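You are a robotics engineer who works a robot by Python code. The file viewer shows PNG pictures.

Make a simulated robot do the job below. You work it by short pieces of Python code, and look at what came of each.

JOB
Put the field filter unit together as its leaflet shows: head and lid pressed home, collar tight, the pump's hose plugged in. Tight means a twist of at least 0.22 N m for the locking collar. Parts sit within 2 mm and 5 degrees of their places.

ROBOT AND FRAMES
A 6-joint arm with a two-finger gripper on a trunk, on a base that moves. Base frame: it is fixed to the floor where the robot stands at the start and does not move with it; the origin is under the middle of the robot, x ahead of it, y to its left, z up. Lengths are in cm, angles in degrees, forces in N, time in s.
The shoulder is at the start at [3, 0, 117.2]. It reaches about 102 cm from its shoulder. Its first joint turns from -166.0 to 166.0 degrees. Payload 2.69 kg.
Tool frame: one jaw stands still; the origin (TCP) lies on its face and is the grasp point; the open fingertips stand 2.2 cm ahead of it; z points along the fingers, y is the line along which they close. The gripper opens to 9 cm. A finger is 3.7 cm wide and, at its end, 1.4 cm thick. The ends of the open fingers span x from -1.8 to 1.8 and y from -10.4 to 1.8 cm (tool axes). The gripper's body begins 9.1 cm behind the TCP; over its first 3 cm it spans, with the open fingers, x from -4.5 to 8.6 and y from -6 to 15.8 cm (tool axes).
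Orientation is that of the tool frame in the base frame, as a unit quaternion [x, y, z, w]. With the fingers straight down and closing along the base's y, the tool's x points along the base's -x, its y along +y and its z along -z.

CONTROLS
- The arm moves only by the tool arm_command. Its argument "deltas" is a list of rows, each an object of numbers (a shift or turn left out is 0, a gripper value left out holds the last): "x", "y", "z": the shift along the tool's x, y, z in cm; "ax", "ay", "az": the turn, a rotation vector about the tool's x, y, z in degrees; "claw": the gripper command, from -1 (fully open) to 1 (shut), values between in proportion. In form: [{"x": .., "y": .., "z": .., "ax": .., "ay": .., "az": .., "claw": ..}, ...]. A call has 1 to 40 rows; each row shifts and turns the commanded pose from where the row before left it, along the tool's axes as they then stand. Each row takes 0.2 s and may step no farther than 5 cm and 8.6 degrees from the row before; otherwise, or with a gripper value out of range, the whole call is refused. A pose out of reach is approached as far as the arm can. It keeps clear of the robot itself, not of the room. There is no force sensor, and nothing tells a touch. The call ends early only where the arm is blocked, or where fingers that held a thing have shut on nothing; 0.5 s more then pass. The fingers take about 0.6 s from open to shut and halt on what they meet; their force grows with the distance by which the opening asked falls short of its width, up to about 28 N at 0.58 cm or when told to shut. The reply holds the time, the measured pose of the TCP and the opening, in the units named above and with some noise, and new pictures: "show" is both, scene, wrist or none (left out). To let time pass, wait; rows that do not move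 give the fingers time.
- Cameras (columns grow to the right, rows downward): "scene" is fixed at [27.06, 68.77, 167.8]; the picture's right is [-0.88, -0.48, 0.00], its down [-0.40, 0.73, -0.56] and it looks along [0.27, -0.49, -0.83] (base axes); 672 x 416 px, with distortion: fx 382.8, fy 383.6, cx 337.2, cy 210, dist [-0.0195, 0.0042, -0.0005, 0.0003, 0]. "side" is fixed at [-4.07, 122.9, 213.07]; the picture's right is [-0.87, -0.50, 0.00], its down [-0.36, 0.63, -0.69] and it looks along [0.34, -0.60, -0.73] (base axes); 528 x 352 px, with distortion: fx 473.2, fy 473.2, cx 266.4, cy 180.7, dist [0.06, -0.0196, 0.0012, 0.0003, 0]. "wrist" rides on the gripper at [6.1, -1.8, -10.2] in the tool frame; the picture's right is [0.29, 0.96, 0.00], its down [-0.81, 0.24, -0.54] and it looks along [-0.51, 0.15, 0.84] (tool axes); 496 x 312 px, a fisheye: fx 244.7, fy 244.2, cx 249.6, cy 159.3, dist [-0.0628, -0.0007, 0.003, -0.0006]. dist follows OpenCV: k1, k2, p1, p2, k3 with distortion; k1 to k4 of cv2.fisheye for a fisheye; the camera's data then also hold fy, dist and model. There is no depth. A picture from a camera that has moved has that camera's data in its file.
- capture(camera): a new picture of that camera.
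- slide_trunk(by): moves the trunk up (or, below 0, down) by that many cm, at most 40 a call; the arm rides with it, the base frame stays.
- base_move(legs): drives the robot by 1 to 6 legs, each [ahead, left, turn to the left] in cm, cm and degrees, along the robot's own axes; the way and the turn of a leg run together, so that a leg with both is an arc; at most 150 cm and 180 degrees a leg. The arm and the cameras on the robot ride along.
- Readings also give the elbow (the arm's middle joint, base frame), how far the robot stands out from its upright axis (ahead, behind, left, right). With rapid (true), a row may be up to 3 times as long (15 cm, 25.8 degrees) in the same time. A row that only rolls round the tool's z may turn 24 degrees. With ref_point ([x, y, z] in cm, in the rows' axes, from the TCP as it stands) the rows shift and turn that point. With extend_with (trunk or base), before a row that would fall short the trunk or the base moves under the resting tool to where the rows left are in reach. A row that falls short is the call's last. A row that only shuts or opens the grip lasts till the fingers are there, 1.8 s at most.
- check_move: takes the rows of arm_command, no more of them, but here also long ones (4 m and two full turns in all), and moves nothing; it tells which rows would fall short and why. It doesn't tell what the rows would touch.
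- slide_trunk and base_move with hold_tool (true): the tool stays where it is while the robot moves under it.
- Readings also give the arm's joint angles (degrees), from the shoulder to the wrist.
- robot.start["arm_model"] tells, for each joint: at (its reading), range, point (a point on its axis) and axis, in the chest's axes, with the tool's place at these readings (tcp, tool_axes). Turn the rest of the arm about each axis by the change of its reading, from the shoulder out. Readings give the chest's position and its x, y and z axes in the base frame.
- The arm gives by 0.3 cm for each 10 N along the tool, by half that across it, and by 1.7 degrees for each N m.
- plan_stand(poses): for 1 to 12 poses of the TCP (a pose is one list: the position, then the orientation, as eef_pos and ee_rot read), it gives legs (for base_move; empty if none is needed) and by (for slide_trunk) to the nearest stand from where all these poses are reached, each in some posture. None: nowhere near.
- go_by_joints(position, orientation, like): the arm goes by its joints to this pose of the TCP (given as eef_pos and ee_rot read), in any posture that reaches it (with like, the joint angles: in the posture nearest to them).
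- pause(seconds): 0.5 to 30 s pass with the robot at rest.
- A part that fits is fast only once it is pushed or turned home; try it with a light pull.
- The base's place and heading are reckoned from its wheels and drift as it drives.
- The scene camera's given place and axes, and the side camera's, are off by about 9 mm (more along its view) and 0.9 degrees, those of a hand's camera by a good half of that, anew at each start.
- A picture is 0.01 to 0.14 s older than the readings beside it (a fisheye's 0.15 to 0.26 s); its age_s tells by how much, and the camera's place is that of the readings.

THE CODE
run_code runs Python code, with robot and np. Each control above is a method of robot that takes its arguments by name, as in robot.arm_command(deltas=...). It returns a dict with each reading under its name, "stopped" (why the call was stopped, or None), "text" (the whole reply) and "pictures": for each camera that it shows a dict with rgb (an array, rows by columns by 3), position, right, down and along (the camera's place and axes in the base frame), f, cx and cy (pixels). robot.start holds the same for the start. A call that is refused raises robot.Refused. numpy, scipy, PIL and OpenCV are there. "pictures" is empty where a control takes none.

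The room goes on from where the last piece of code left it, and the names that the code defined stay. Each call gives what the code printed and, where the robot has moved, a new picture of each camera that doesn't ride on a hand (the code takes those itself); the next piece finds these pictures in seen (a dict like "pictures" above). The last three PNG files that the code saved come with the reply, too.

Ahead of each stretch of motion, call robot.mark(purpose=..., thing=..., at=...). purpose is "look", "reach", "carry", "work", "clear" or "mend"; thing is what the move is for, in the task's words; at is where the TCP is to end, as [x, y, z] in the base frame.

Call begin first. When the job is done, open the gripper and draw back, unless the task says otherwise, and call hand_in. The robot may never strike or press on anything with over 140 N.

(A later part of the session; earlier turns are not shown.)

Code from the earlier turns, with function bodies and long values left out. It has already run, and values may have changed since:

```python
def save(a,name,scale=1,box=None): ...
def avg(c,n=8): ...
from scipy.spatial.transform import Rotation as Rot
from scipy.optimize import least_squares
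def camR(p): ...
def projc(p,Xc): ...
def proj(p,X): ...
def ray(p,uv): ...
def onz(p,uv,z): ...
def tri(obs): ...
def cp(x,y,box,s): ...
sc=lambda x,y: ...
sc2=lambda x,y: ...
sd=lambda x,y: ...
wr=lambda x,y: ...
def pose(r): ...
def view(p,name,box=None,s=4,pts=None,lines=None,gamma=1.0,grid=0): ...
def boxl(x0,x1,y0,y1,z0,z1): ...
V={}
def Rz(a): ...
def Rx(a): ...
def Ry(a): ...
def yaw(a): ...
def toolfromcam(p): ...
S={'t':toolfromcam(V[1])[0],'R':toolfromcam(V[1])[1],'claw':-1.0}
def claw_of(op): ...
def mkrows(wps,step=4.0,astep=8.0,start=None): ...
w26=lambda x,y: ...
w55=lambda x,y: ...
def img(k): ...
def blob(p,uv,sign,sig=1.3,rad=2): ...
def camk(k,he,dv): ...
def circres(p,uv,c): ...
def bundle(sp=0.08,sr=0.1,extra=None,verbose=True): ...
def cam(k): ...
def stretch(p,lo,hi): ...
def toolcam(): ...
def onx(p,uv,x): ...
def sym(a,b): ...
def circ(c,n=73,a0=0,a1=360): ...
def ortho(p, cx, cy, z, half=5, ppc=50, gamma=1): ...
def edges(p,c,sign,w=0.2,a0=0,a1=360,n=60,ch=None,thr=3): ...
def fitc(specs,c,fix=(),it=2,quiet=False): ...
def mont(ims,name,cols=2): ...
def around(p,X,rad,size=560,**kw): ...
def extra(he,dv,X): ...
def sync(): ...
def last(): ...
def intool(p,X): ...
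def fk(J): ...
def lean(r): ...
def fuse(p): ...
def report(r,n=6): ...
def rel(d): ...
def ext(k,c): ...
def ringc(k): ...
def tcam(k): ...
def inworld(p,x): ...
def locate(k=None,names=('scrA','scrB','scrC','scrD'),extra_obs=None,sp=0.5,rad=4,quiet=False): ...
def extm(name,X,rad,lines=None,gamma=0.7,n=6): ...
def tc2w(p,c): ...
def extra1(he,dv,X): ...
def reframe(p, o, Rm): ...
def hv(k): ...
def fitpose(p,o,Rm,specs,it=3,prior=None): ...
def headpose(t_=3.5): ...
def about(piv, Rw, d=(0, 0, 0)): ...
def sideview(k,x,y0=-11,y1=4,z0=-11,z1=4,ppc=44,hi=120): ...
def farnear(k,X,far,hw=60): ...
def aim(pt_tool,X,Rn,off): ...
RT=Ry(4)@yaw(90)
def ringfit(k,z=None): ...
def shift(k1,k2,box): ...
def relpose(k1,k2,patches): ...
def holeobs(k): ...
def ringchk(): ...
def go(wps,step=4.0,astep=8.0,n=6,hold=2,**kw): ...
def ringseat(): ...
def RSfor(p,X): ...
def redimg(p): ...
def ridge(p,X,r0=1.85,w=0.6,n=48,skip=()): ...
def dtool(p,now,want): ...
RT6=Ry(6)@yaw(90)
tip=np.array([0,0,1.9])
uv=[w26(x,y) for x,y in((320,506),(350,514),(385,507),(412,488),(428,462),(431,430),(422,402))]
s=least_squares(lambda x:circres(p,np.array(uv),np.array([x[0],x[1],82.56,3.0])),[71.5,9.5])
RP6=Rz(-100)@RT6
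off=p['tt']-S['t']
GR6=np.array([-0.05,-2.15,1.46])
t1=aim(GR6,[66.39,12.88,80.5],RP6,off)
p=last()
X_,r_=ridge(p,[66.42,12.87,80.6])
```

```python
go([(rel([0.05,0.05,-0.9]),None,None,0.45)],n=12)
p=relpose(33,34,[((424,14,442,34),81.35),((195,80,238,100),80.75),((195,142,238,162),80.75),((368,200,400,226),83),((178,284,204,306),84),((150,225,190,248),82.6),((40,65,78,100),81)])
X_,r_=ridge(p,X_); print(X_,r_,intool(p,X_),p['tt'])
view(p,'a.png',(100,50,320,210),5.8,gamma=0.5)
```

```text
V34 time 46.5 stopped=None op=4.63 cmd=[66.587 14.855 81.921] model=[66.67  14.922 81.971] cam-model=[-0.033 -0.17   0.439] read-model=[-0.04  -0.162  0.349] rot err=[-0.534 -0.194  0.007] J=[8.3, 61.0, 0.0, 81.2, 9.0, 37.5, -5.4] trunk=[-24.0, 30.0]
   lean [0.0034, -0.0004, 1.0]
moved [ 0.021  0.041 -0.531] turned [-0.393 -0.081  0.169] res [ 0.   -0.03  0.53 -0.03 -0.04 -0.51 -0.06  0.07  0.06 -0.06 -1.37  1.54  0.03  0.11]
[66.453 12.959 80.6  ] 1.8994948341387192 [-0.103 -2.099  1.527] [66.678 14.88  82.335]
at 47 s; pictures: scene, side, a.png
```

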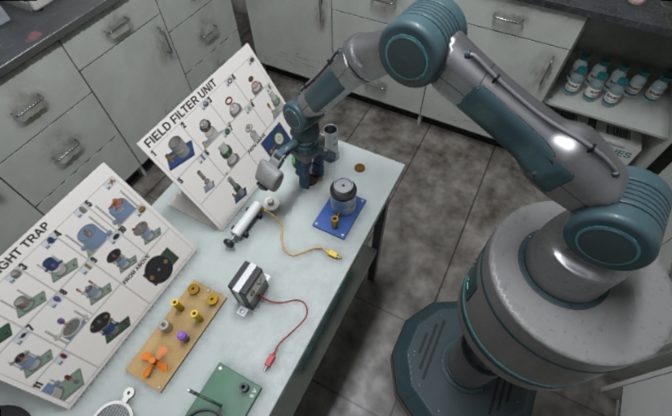

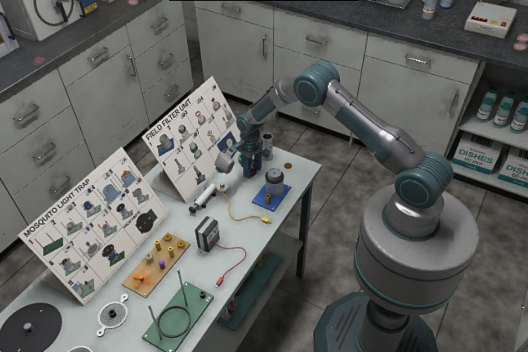

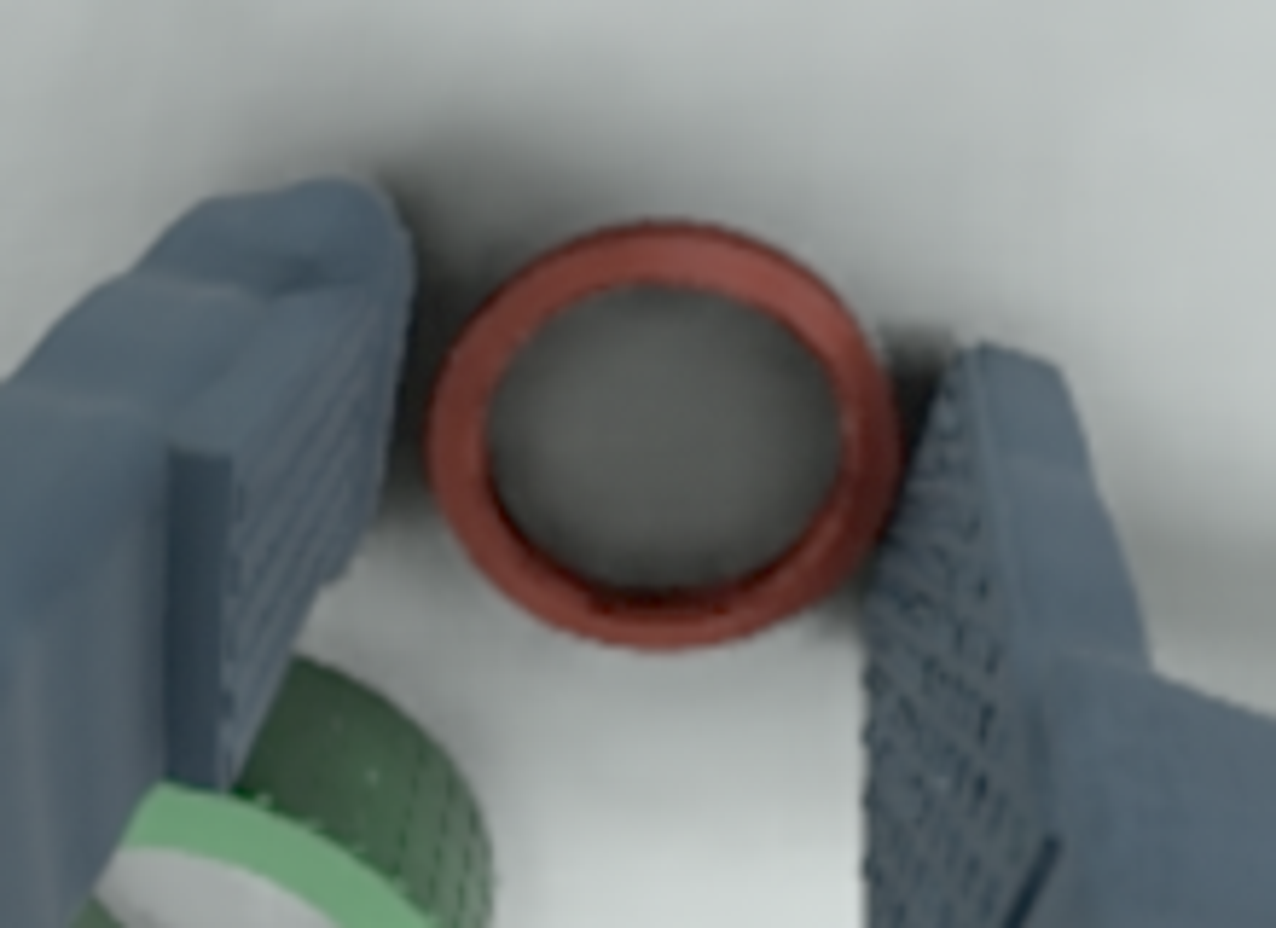

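```python
go([(rel([0,0,0.05]),None,3.7)],hold=2,n=10)
p=last(); X_,r_=ridge(p,X_); print(X_,r_,intool(p,X_))
view(p,'a.png',(100,50,320,210),5.8,gamma=0.5)
```

```text
V35 time 47.5 stopped=None op=3.82 cmd=[66.587 14.855 81.971] model=[66.637 14.889 82.045] cam-model=[-0.08  -0.2    0.586] read-model=[ 0.033 -0.279  0.425] rot err=[-0.896  0.149  0.017] J=[8.2, 60.9, 0.0, 80.9, 8.2, 38.1, -4.7] trunk=[-24.0, 30.0]
   lean [0.003, -0.0008, 1.0]
[66.265 13.077 80.6  ] 1.8392628572205976 [ 0.044 -1.939  1.396]
at 48 s; pictures: scene, side, a.png
```

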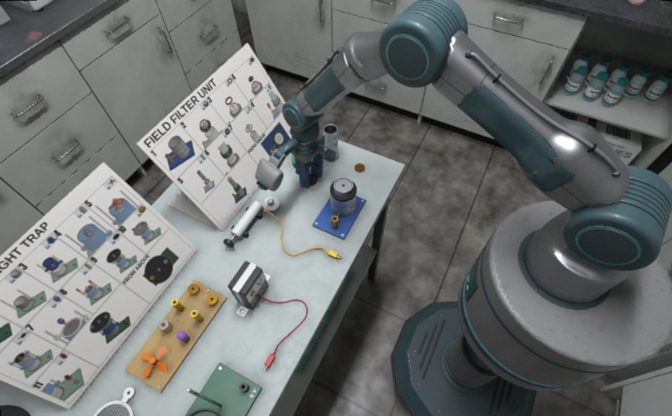

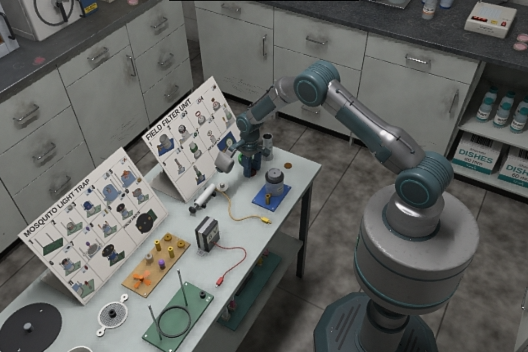

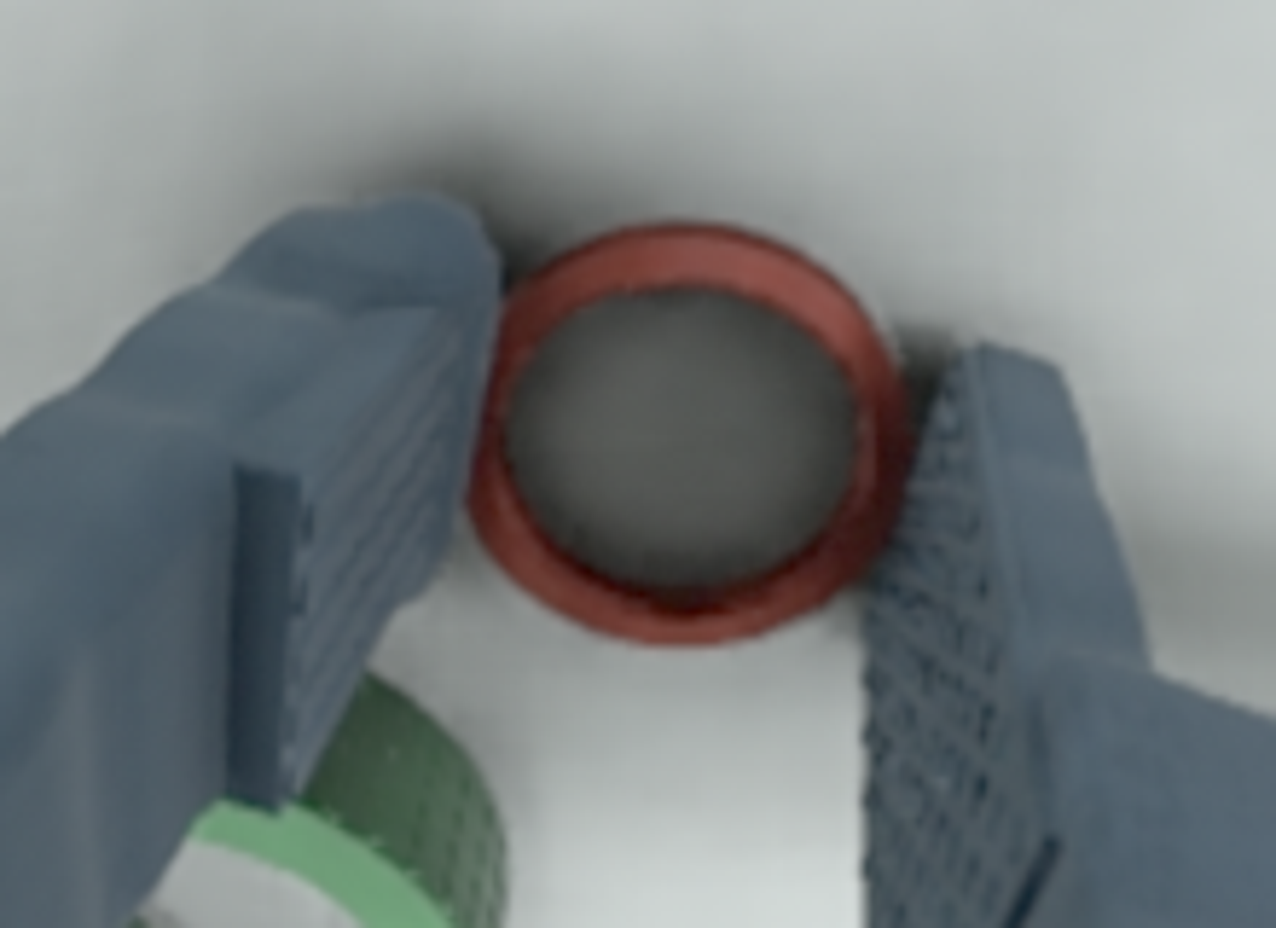

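```python
view(V[34],'c.png',s=2.6,grid=25,gamma=0.7)
PT2=[((428,14,448,36),81.35),((372,202,404,230),83),((178,288,204,308),84),((193,272,210,288),84),((150,230,190,252),82.6),((36,65,74,100),81),((445,198,470,222),83)]
p=relpose(34,35,PT2)
X_,r_=ridge(p,X_); print(X_,r_,intool(p,X_),p['tt'])
mont([view(V[k],None,(140,70,280,180),4.7,gamma=0.55) for k in(18,19,29,35)],'a.png')
```

```text
moved [-0.028 -0.12   0.119] turned [-0.646  0.332  0.032] res [ 0.09  0.05 -0.09 -0.16 -0.    0.18 -0.02 -0.53 -0.16  0.18  0.09  0.01  0.12 -0.06]
[66.441 12.989 80.6  ] 1.8868236624300954 [-0.097 -1.942  1.684] [66.65  14.76  82.453]
at 48 s; pictures: c.png, a.png
```

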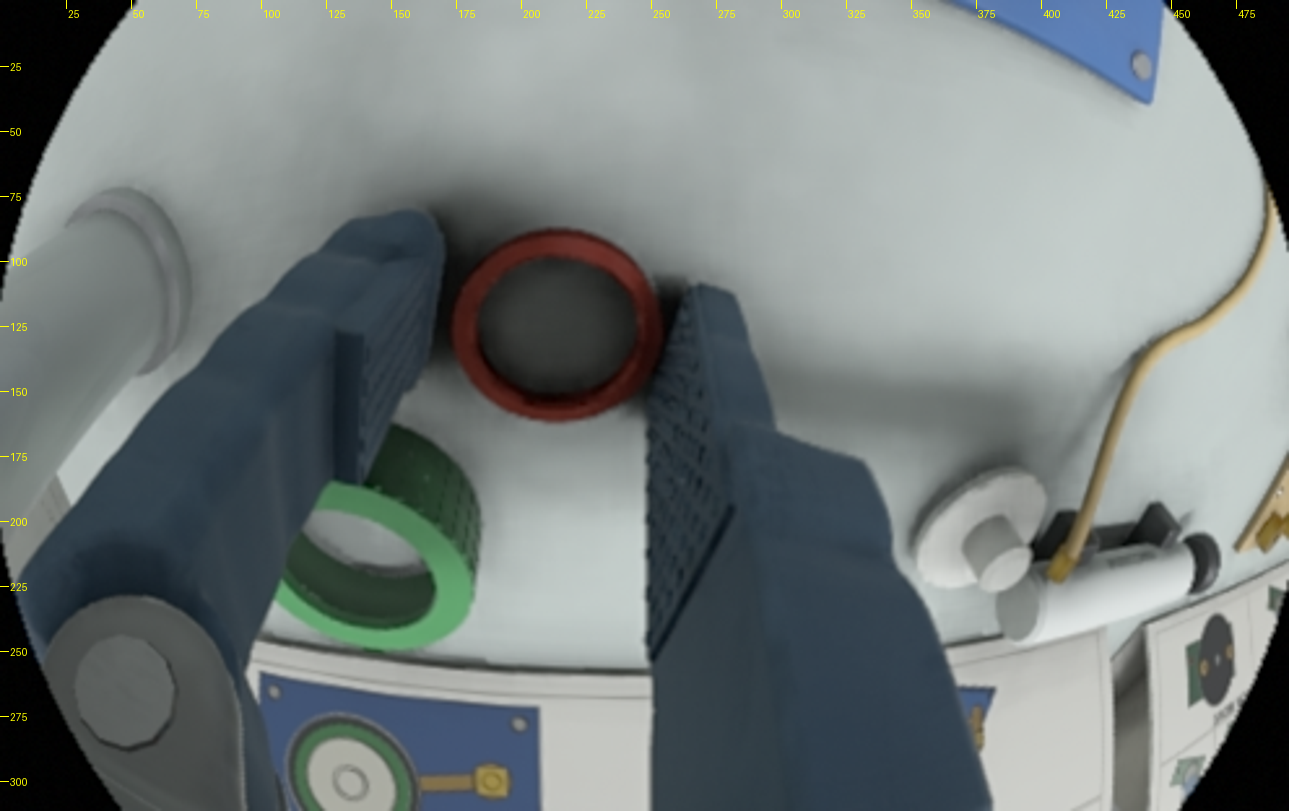

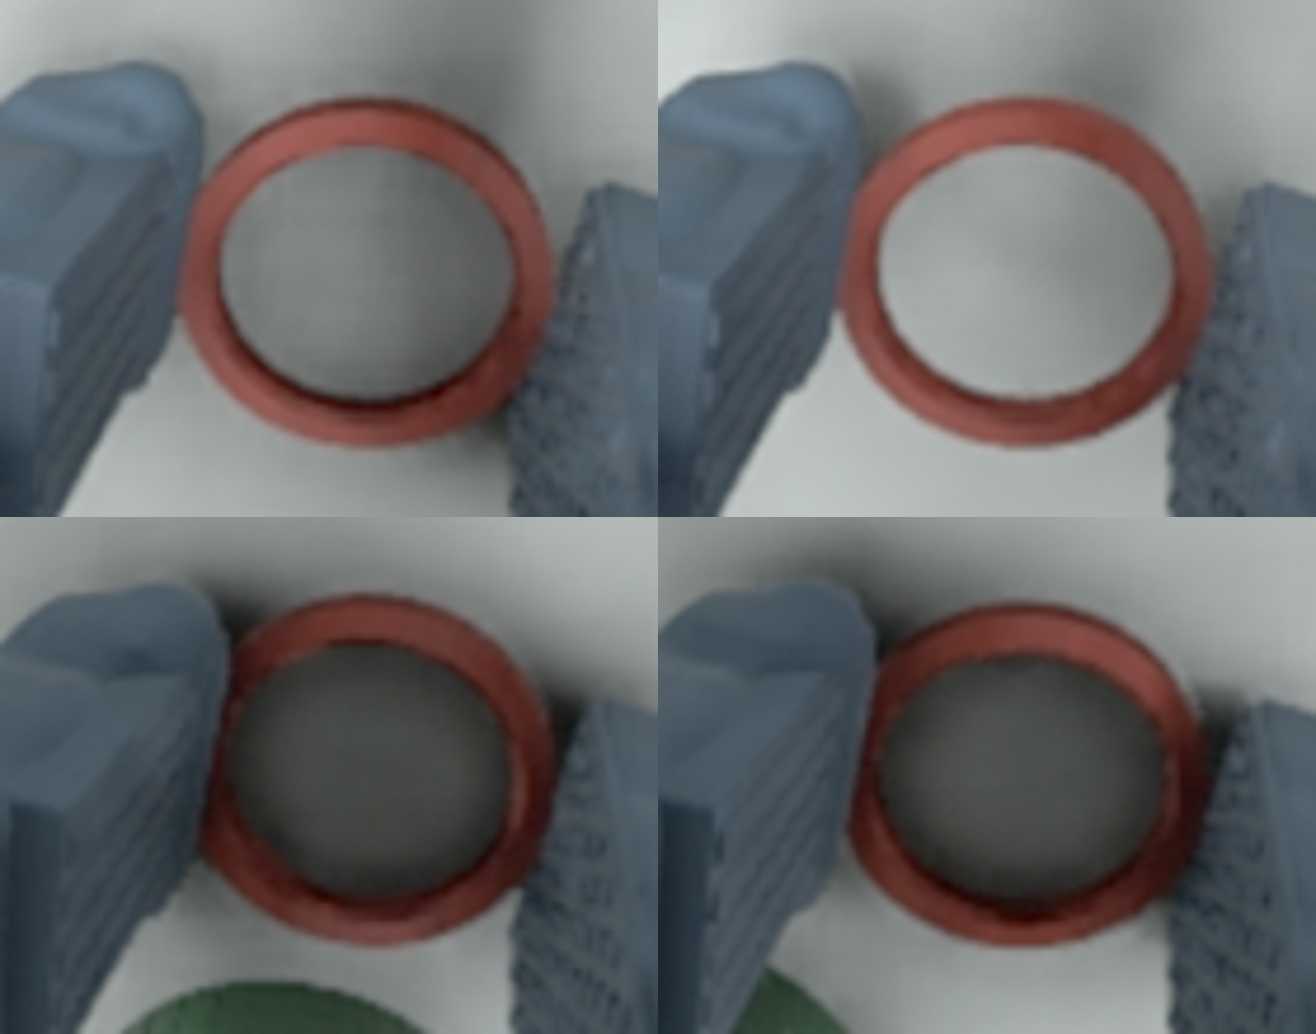

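```python
RP4=Rz(-100)@RT
tipw=S['t']+S['R']@tip; t1=tipw-RP4@tip+[0,-0.12,0]; t1[2]=82.05
go([(rel([0,-0.06,0.15]),None,4.22),(t1+[0,0,0.05],RP4),(t1,None)],hold=2,n=10)
p=relpose(34,36,PT2); X_,r_=ridge(p,X_); print(X_,r_,intool(p,X_),p['tt'],np.degrees(np.arcsin(p['Rt'][2,:2])))
view(p,'a.png',(100,50,320,210),5.8,gamma=0.5)
```

```text
V36 time 48.6 stopped=None op=4.25 cmd=[66.599 14.8   82.05 ] model=[66.69  14.851 82.092] cam-model=[-0.263 -0.045  0.164] read-model=[-0.13   0.089  0.078] rot err=[-0.227  0.075  0.139] J=[7.7, 61.1, 0.0, 80.9, 6.2, 37.8, -2.7] trunk=[-24.0, 30.0]
   lean [0.0035, -0.0006, 1.0]
moved [-0.055 -0.013 -0.144] turned [-1.865  0.616  0.148] res [ 0.2   0.01 -0.08 -0.2   0.21  0.27 -0.6  -0.24 -0.33  0.71  0.29  0.01  0.02 -0.05]
[66.702 12.783 80.6  ] 1.815255192950188 [-0.434 -2.145  1.446] [66.623 14.867 82.191] [-0.011  3.971]
at 49 s; pictures: scene, side, a.png
```

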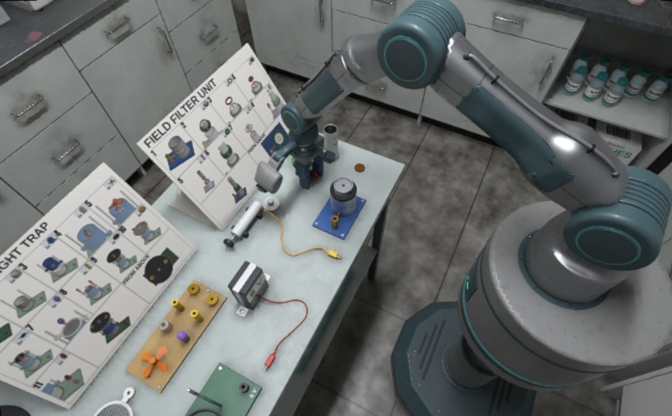

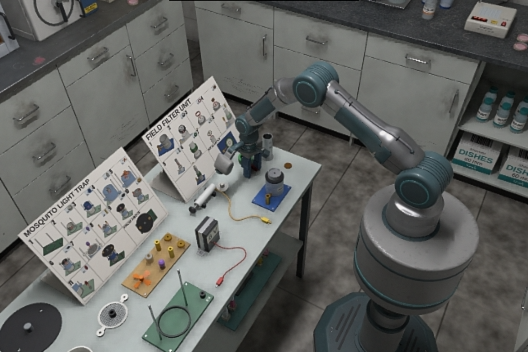

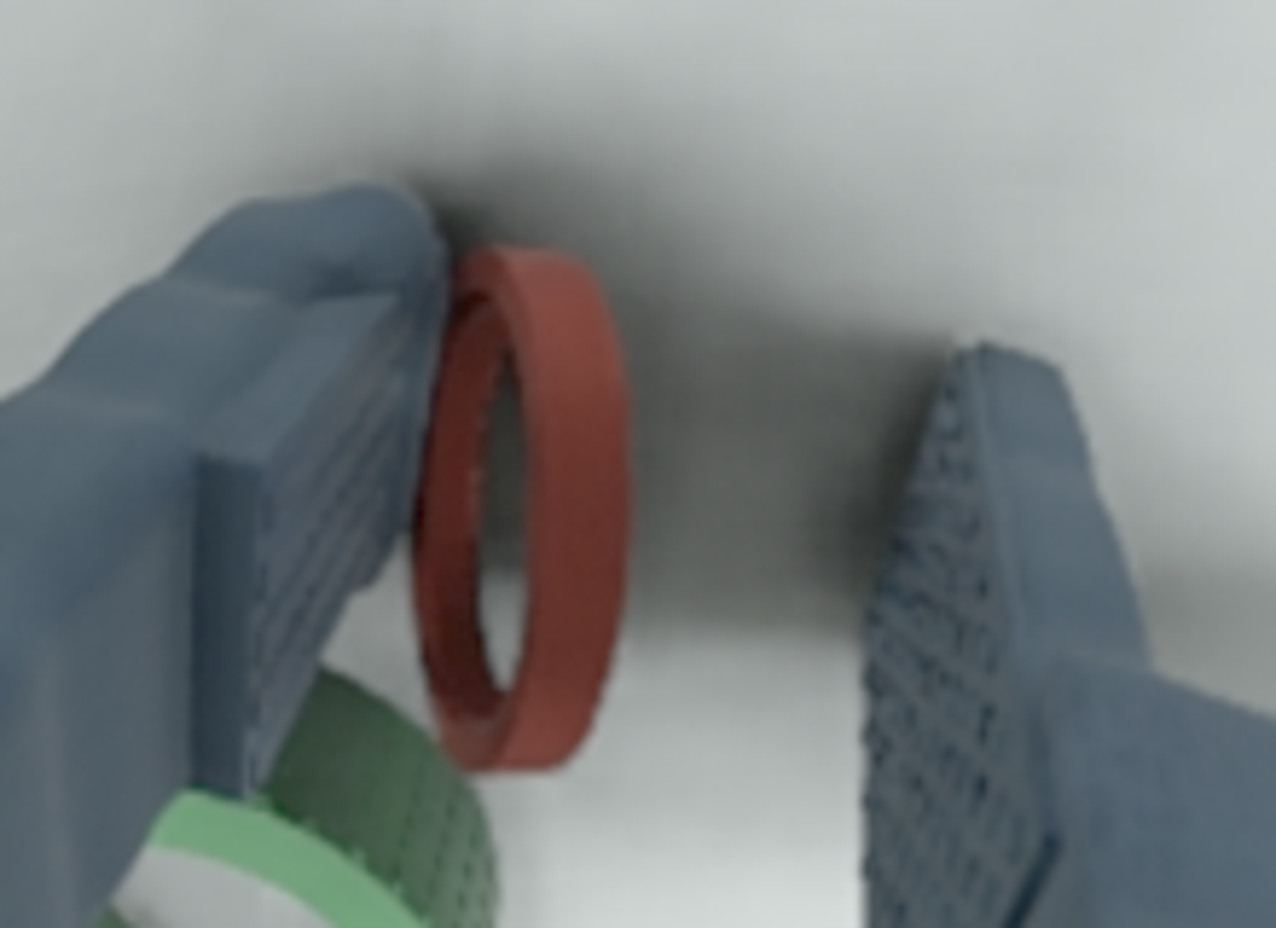

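```python
q=avg('wrist',16); p=cam(36); p['rgb']=q['rgb']; V[36]['rgb']=q['rgb']
view(p,'a.png',(130,70,290,200),8,gamma=0.5,grid=10); extm('b.png',[66,13,82],6)
```

```text
at 49 s; pictures: a.png, b.png
```

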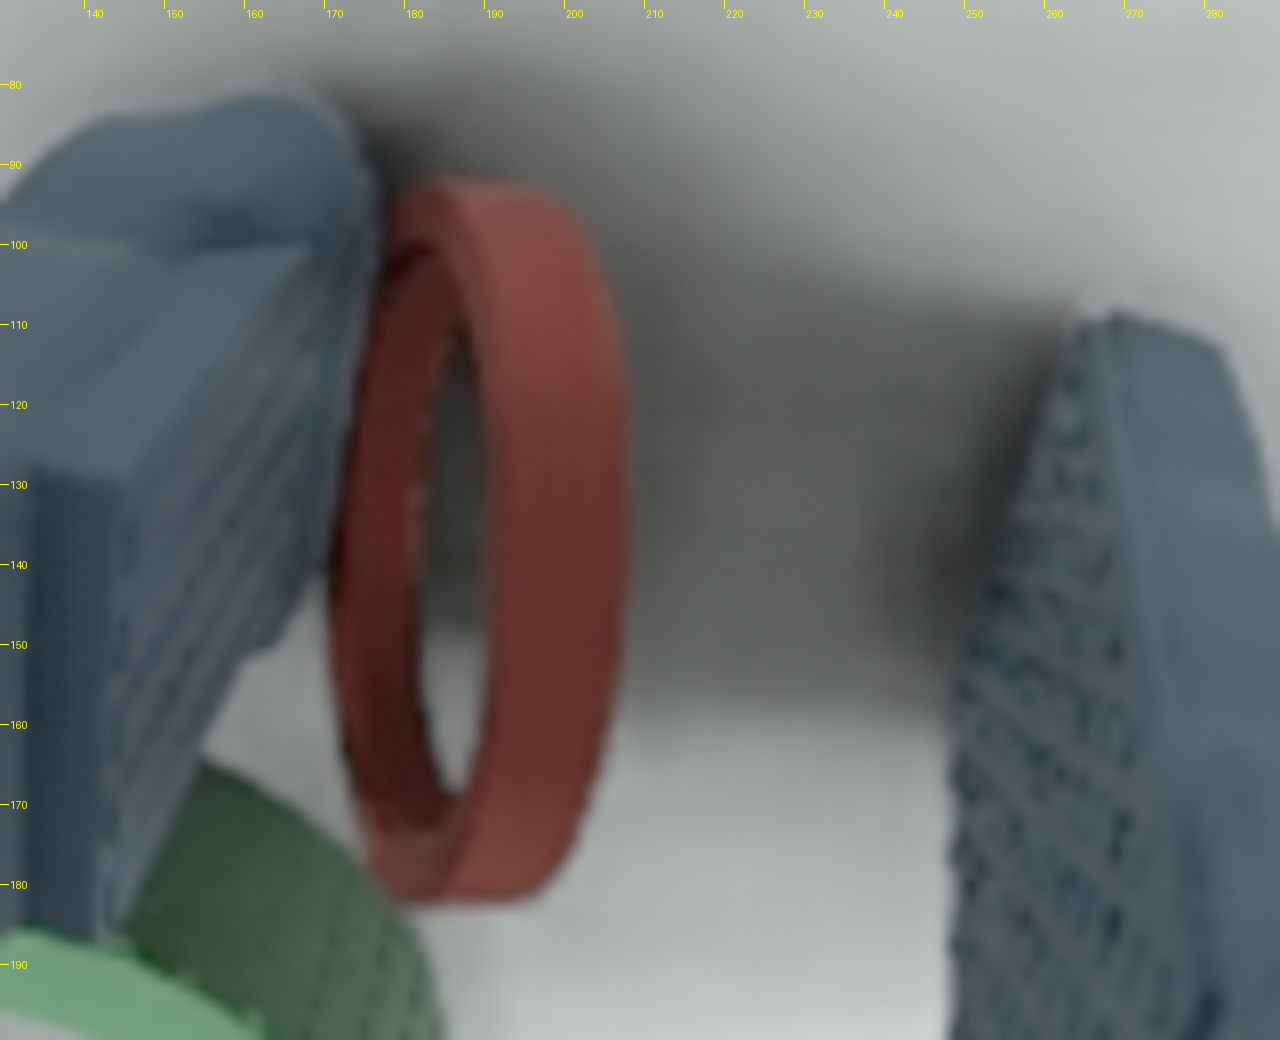

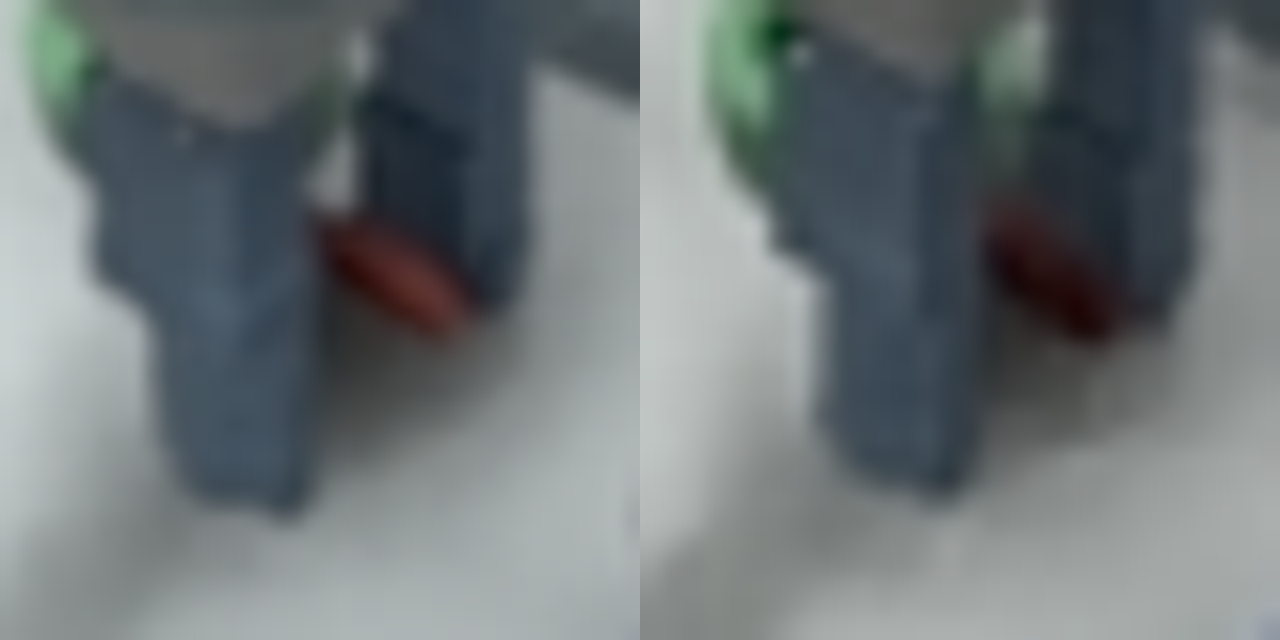

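```python
c8=lambda L:np.array([cp(x,y,(130,70),8) for x,y in L])
PA=c8([(465,215),(485,300),(493,420),(495,560),(490,700),(478,800),(455,880),(328,570),(335,700),(355,820),(385,890),(415,907),(440,177)])
PB=c8([(420,243),(400,258),(420,832),(390,815)])
PC=c8([(590,225),(620,340),(632,500),(625,640),(600,790),(570,870)])
PD=c8([(445,350),(428,450),(418,620),(425,720),(445,785)])
q=tcam(36)
def ringcircs(x):
    Rm=Rot.from_rotvec([x[3],0,0],degrees=True).as_matrix()@Ry(x[4]); h=x[5]
    return [circ([0,0,z,r],721)@Rm.T+x[:3] for z,r in((-h/2,2.05),(-h/2,x[6]),(h/2,x[7]),(h/2,x[6]))]
def f(x):
    return np.concatenate([np.linalg.norm(proj(q,C)[None]-P_[:,None],axis=2).min(1) for C,P_ in zip(ringcircs(x),(PA,PB,PC,PD))])
best=min((least_squares(f,[-0.1,-3.2,-0.3,a,0,0.55,1.65,2.0],diff_step=1e-3) for a in(-60,-66,-72)),key=lambda s:s.cost); print(best.x,best.cost)
Cs=ringcircs(best.x)
for C in Cs: print(C[C[:,2].argmax()],(C@p['Rt'].T+p['tt'])[:,2].min())
view(q,'a.png',(130,70,290,200),8,gamma=0.5,lines=Cs)
print('pad end',onx(q,c8([(312,247)])[0],1.37),'pad base',sym(c8([(125,480)])[0],c8([(108,945)])[0])[0],'tip',sym(c8([(380,195)])[0],c8([(327,570)])[0])[0])
```

```text
[  0.087  -3.225  -0.431 -64.233   0.57    0.526   1.655   2.304] 3.4948302784149043
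[ 0.066 -4.353  1.301] 80.59169345826027
[ 0.069 -4.181  0.944] 80.95891762365483
[ 0.069 -3.99   1.758] 80.16061043667057
[ 0.075 -3.708  1.173] 80.76366223617302
pad end [ 1.37  -4.419  0.221] pad base [ 1.364 -4.347 -2.792] tip [ 1.367 -4.28   1.299]
at 49 s; pictures: a.png
```

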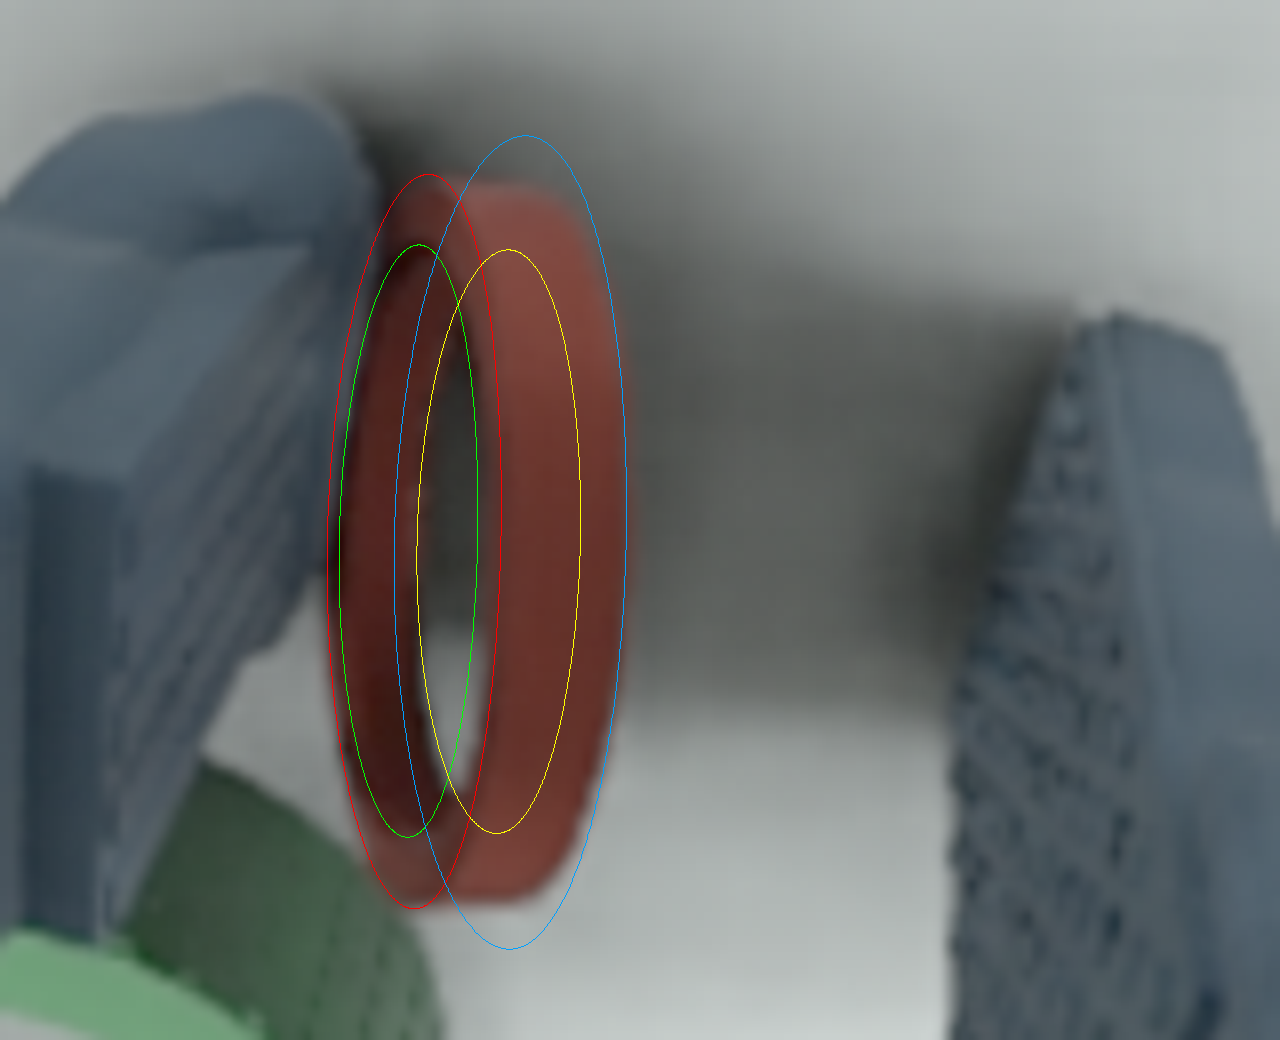

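```python
T36=S['t'].copy()
go([(rel([0.04,0.25,0.3]),None,None,0.2),(rel([0.07,0.45,1.1]),None,None,0.45)],hold=3,n=10)
p=relpose(34,37,PT2); X_,r_=ridge(p,[66.45,12.96,80.6]); print(X_,r_,intool(p,X_),p['tt'],np.degrees(np.arcsin(p['Rt'][2,:2])))
view(p,'a.png',(100,50,320,210),5.8,gamma=0.5)
```

```text
V37 time 50.1 stopped=None op=4.19 cmd=[66.669 15.25  83.15 ] model=[66.802 15.317 83.161] cam-model=[-0.145  0.018  0.232] read-model=[-0.182  0.043  0.069] rot err=[-0.141  0.036 -0.006] J=[7.3, 59.9, 0.0, 81.4, 6.4, 38.5, -2.4] trunk=[-24.0, 30.0]
   lean [0.004, -0.0004, 1.0]
moved [0.091 0.527 0.843] turned [-1.955  0.322 -0.03 ] res [ 0.05 -0.09 -0.54 -0.04  0.12  0.16 -1.66 -2.01  0.24  0.46  0.01 -0.04 -0.02  0.07]
[66.385 13.316 80.6  ] 1.8771294762861068 [ 0.028 -2.297  2.425] [66.768 15.407 83.177] [-0.318  3.933]
at 50 s; pictures: scene, side, a.png
```

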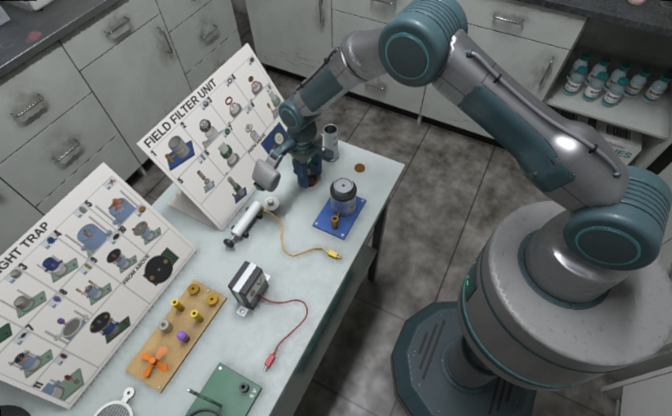

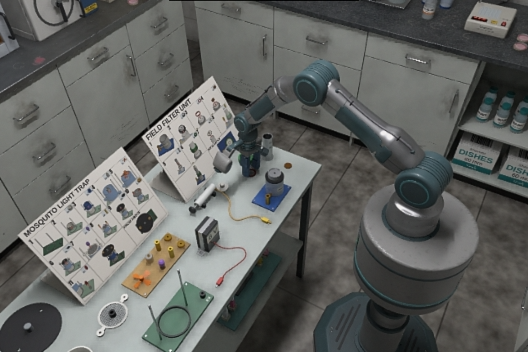

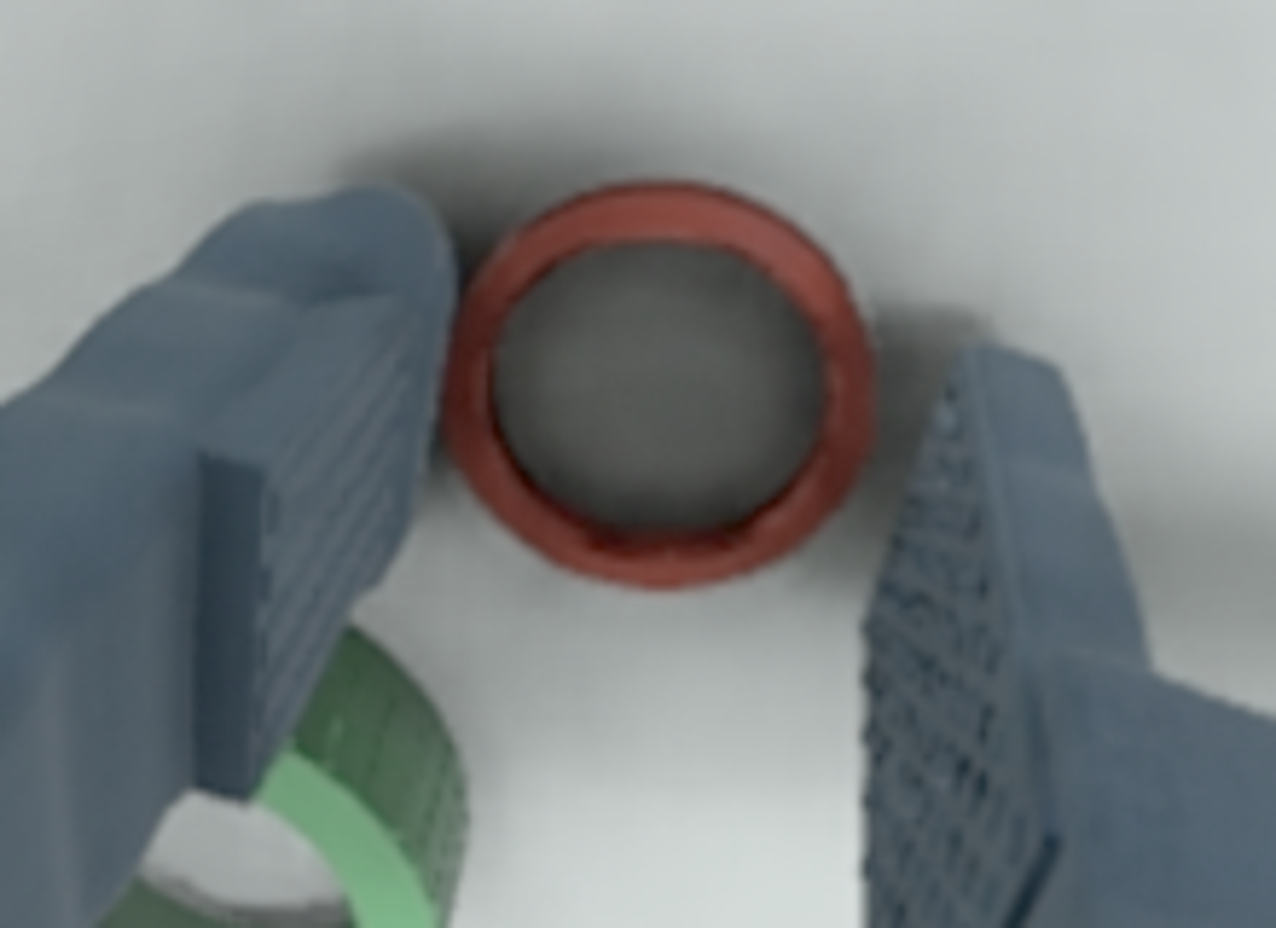

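```python
RT35=Ry(3.4)@yaw(90); RP35=Rz(-100)@RT35
go([(rel([0,-0.06,-0.3]),RP35,4.55),(rel([0,-0.06,-1.15]),None,None,0.3)],hold=2,n=10)
p=relpose(34,38,PT2); X_,r_=ridge(p,X_); print(X_,r_,intool(p,X_),p['tt'],np.degrees(np.arcsin(p['Rt'][2,:2])))
view(p,'a.png',(100,50,320,210),5.8,gamma=0.5)
```

```text
V38 time 51.4 stopped=None op=4.53 cmd=[66.669 15.19  82.   ] model=[66.751 15.273 82.052] cam-model=[-0.102  0.067  0.213] read-model=[ 0.009 -0.023  0.168] rot err=[ 0.283 -0.034  0.041] J=[7.3, 61.2, 0.0, 80.8, 6.0, 37.7, -2.1] trunk=[-24.0, 30.0]
   lean [0.0034, -0.0002, 1.0]
moved [ 0.071  0.433 -0.141] turned [-2.082  0.353  0.056] res [ 0.04 -0.17 -0.34 -0.02  0.26  0.11 -1.64 -0.25  0.35  0.37  0.01 -0.04 -0.04  0.09]
[66.442 13.298 80.6  ] 1.895096915536834 [-0.037 -2.138  1.455] [66.749 15.312 82.193] [-0.308  3.803]
at 51 s; pictures: scene, side, a.png
```

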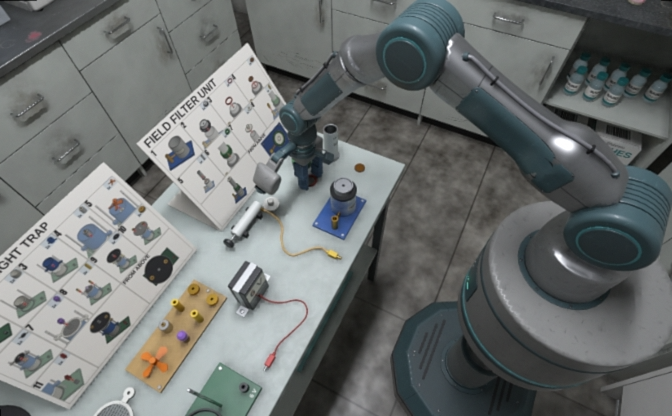

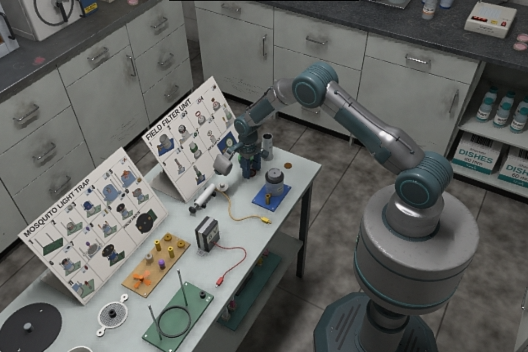

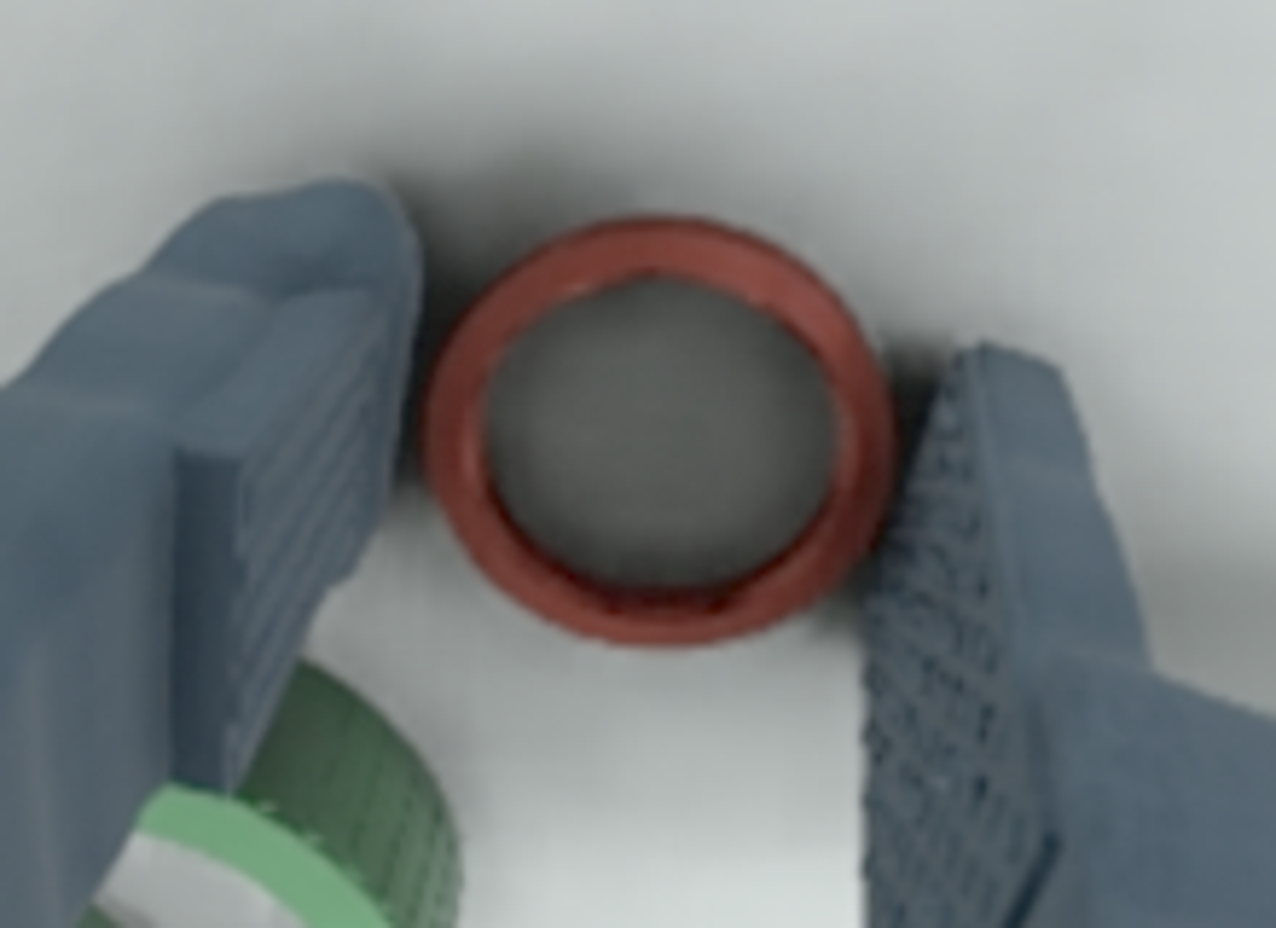

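```python
go([(rel([0,0,0]),None,4.15),(rel([0,0,0]),None,3.75)],hold=1,n=10)
p=relpose(38,39,PT2); X_,r_=ridge(p,X_); print(X_,r_,intool(p,X_),p['tt'],np.degrees(np.arcsin(p['Rt'][2,:2])))
view(p,'a.png',(100,50,320,210),5.8,gamma=0.5)
```

```text
V39 time 52.4 stopped=None op=3.78 cmd=[66.669 15.19  82.   ] model=[66.727 15.241 82.069] cam-model=[-0.065 -0.097  0.435] read-model=[ 0.043 -0.171  0.261] rot err=[-0.582 -0.022 -0.182] J=[7.1, 61.1, 0.0, 80.7, 4.7, 37.9, -0.7] trunk=[-24.0, 30.0]
   lean [0.0031, -0.0006, 1.0]
moved [-0.008 -0.195  0.141] turned [-0.689  0.287 -0.167] res [ 0.03  0.09  0.05 -0.03 -0.15  0.32  0.05 -0.58 -0.18 -0.02  0.04  0.07  0.04 -0.08]
[66.443 13.307 80.6  ] 1.9003460850893186 [-0.02  -1.925  1.633] [66.741 15.118 82.334] [-0.146  3.075]
at 52 s; pictures: scene, side, a.png
```

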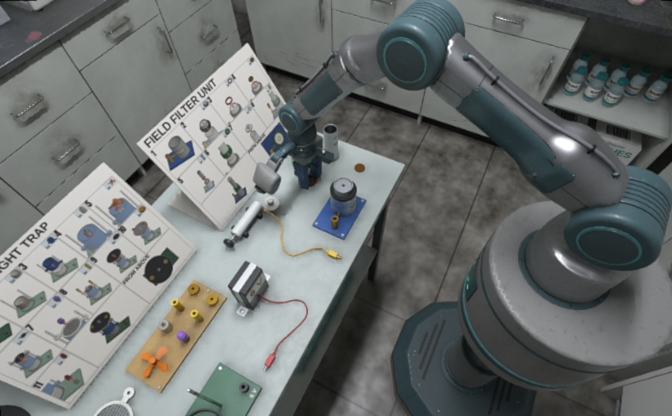

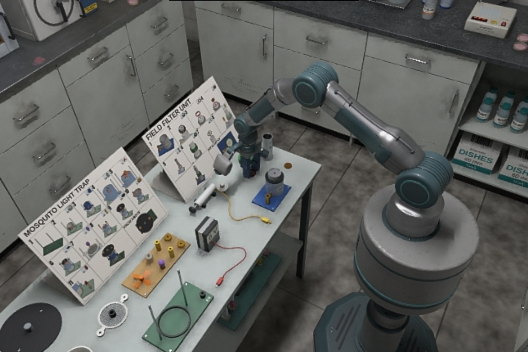

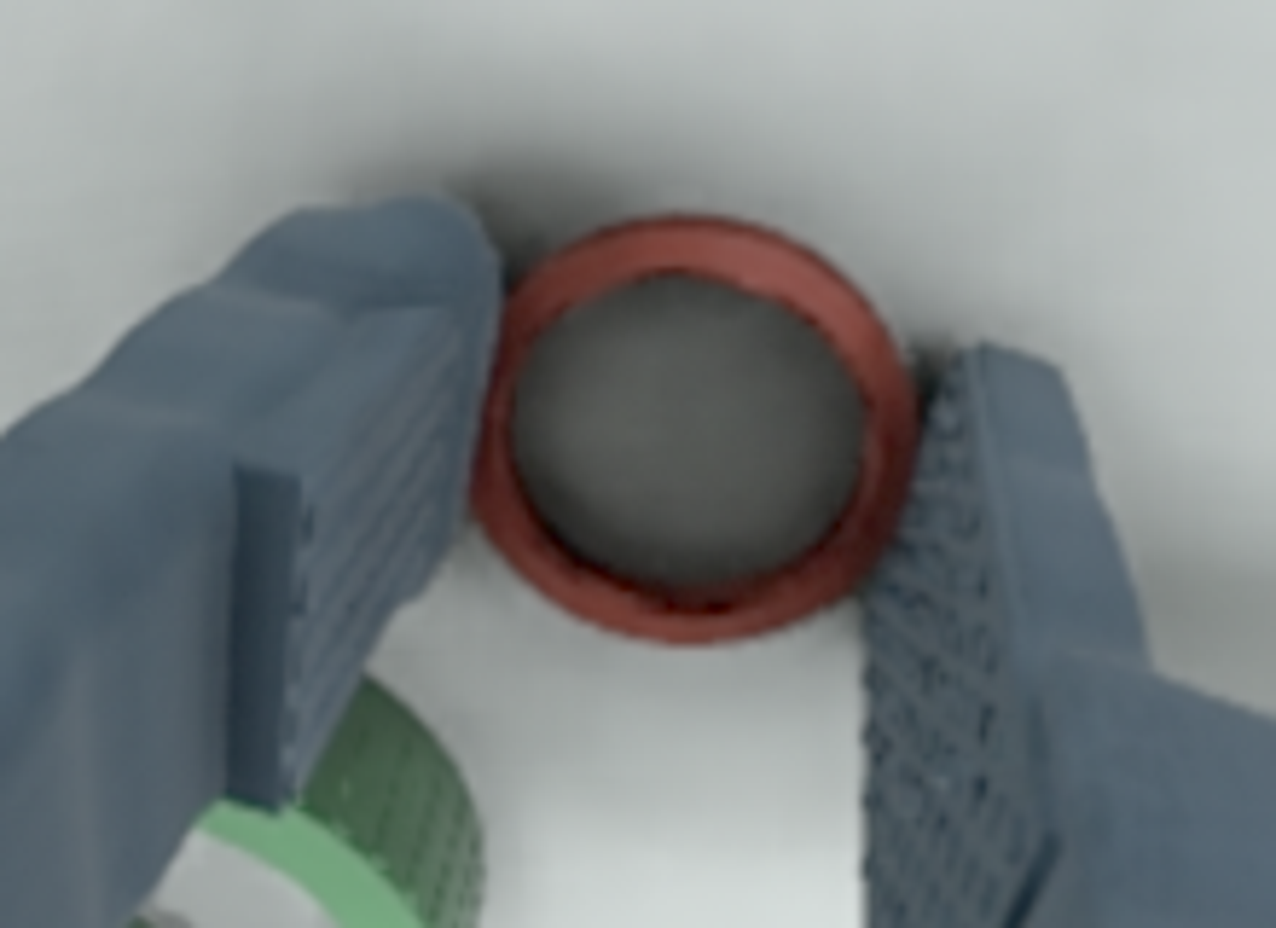

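```python
RP42=Rz(-100)@Ry(4.1)@yaw(90)
go([(rel([0,0,0.9]),None,None,0.45),(rel([0,0,0.9]),RP42,4.42),(rel([0,0,0.9]),None),(rel([0,0,0.0]),None,None,0.3)],hold=2,n=10)
p=relpose(38,40,PT2); X_,r_=ridge(p,X_); print(X_,r_,intool(p,X_),p['tt'],np.degrees(np.arcsin(p['Rt'][2,:2])))
view(p,'a.png',(100,50,320,210),5.8,gamma=0.5)
```

```text
V40 time 54.3 stopped=None op=4.35 cmd=[66.669 15.19  82.   ] model=[66.768 15.249 82.037] cam-model=[-0.039  0.055  0.296] read-model=[-0.028  0.081  0.173] rot err=[-0.038 -0.079  0.028] J=[7.3, 61.2, 0.0, 80.8, 6.7, 37.8, -2.6] trunk=[-24.0, 30.0]
   lean [0.0036, -0.0005, 1.0]
moved [0.007 0.059 0.003] turned [ 0.414  0.043 -0.093] res [ 0.02  0.03 -0.12 -0.01  0.04  0.03  0.06 -0.68 -0.74  1.    0.02 -0.03  0.1  -0.03]
[66.461 13.325 80.6  ] 1.905150907832591 [-0.061 -2.178  1.441] [66.755 15.371 82.197] [-0.194  4.204]
at 54 s; pictures: scene, side, a.png
```

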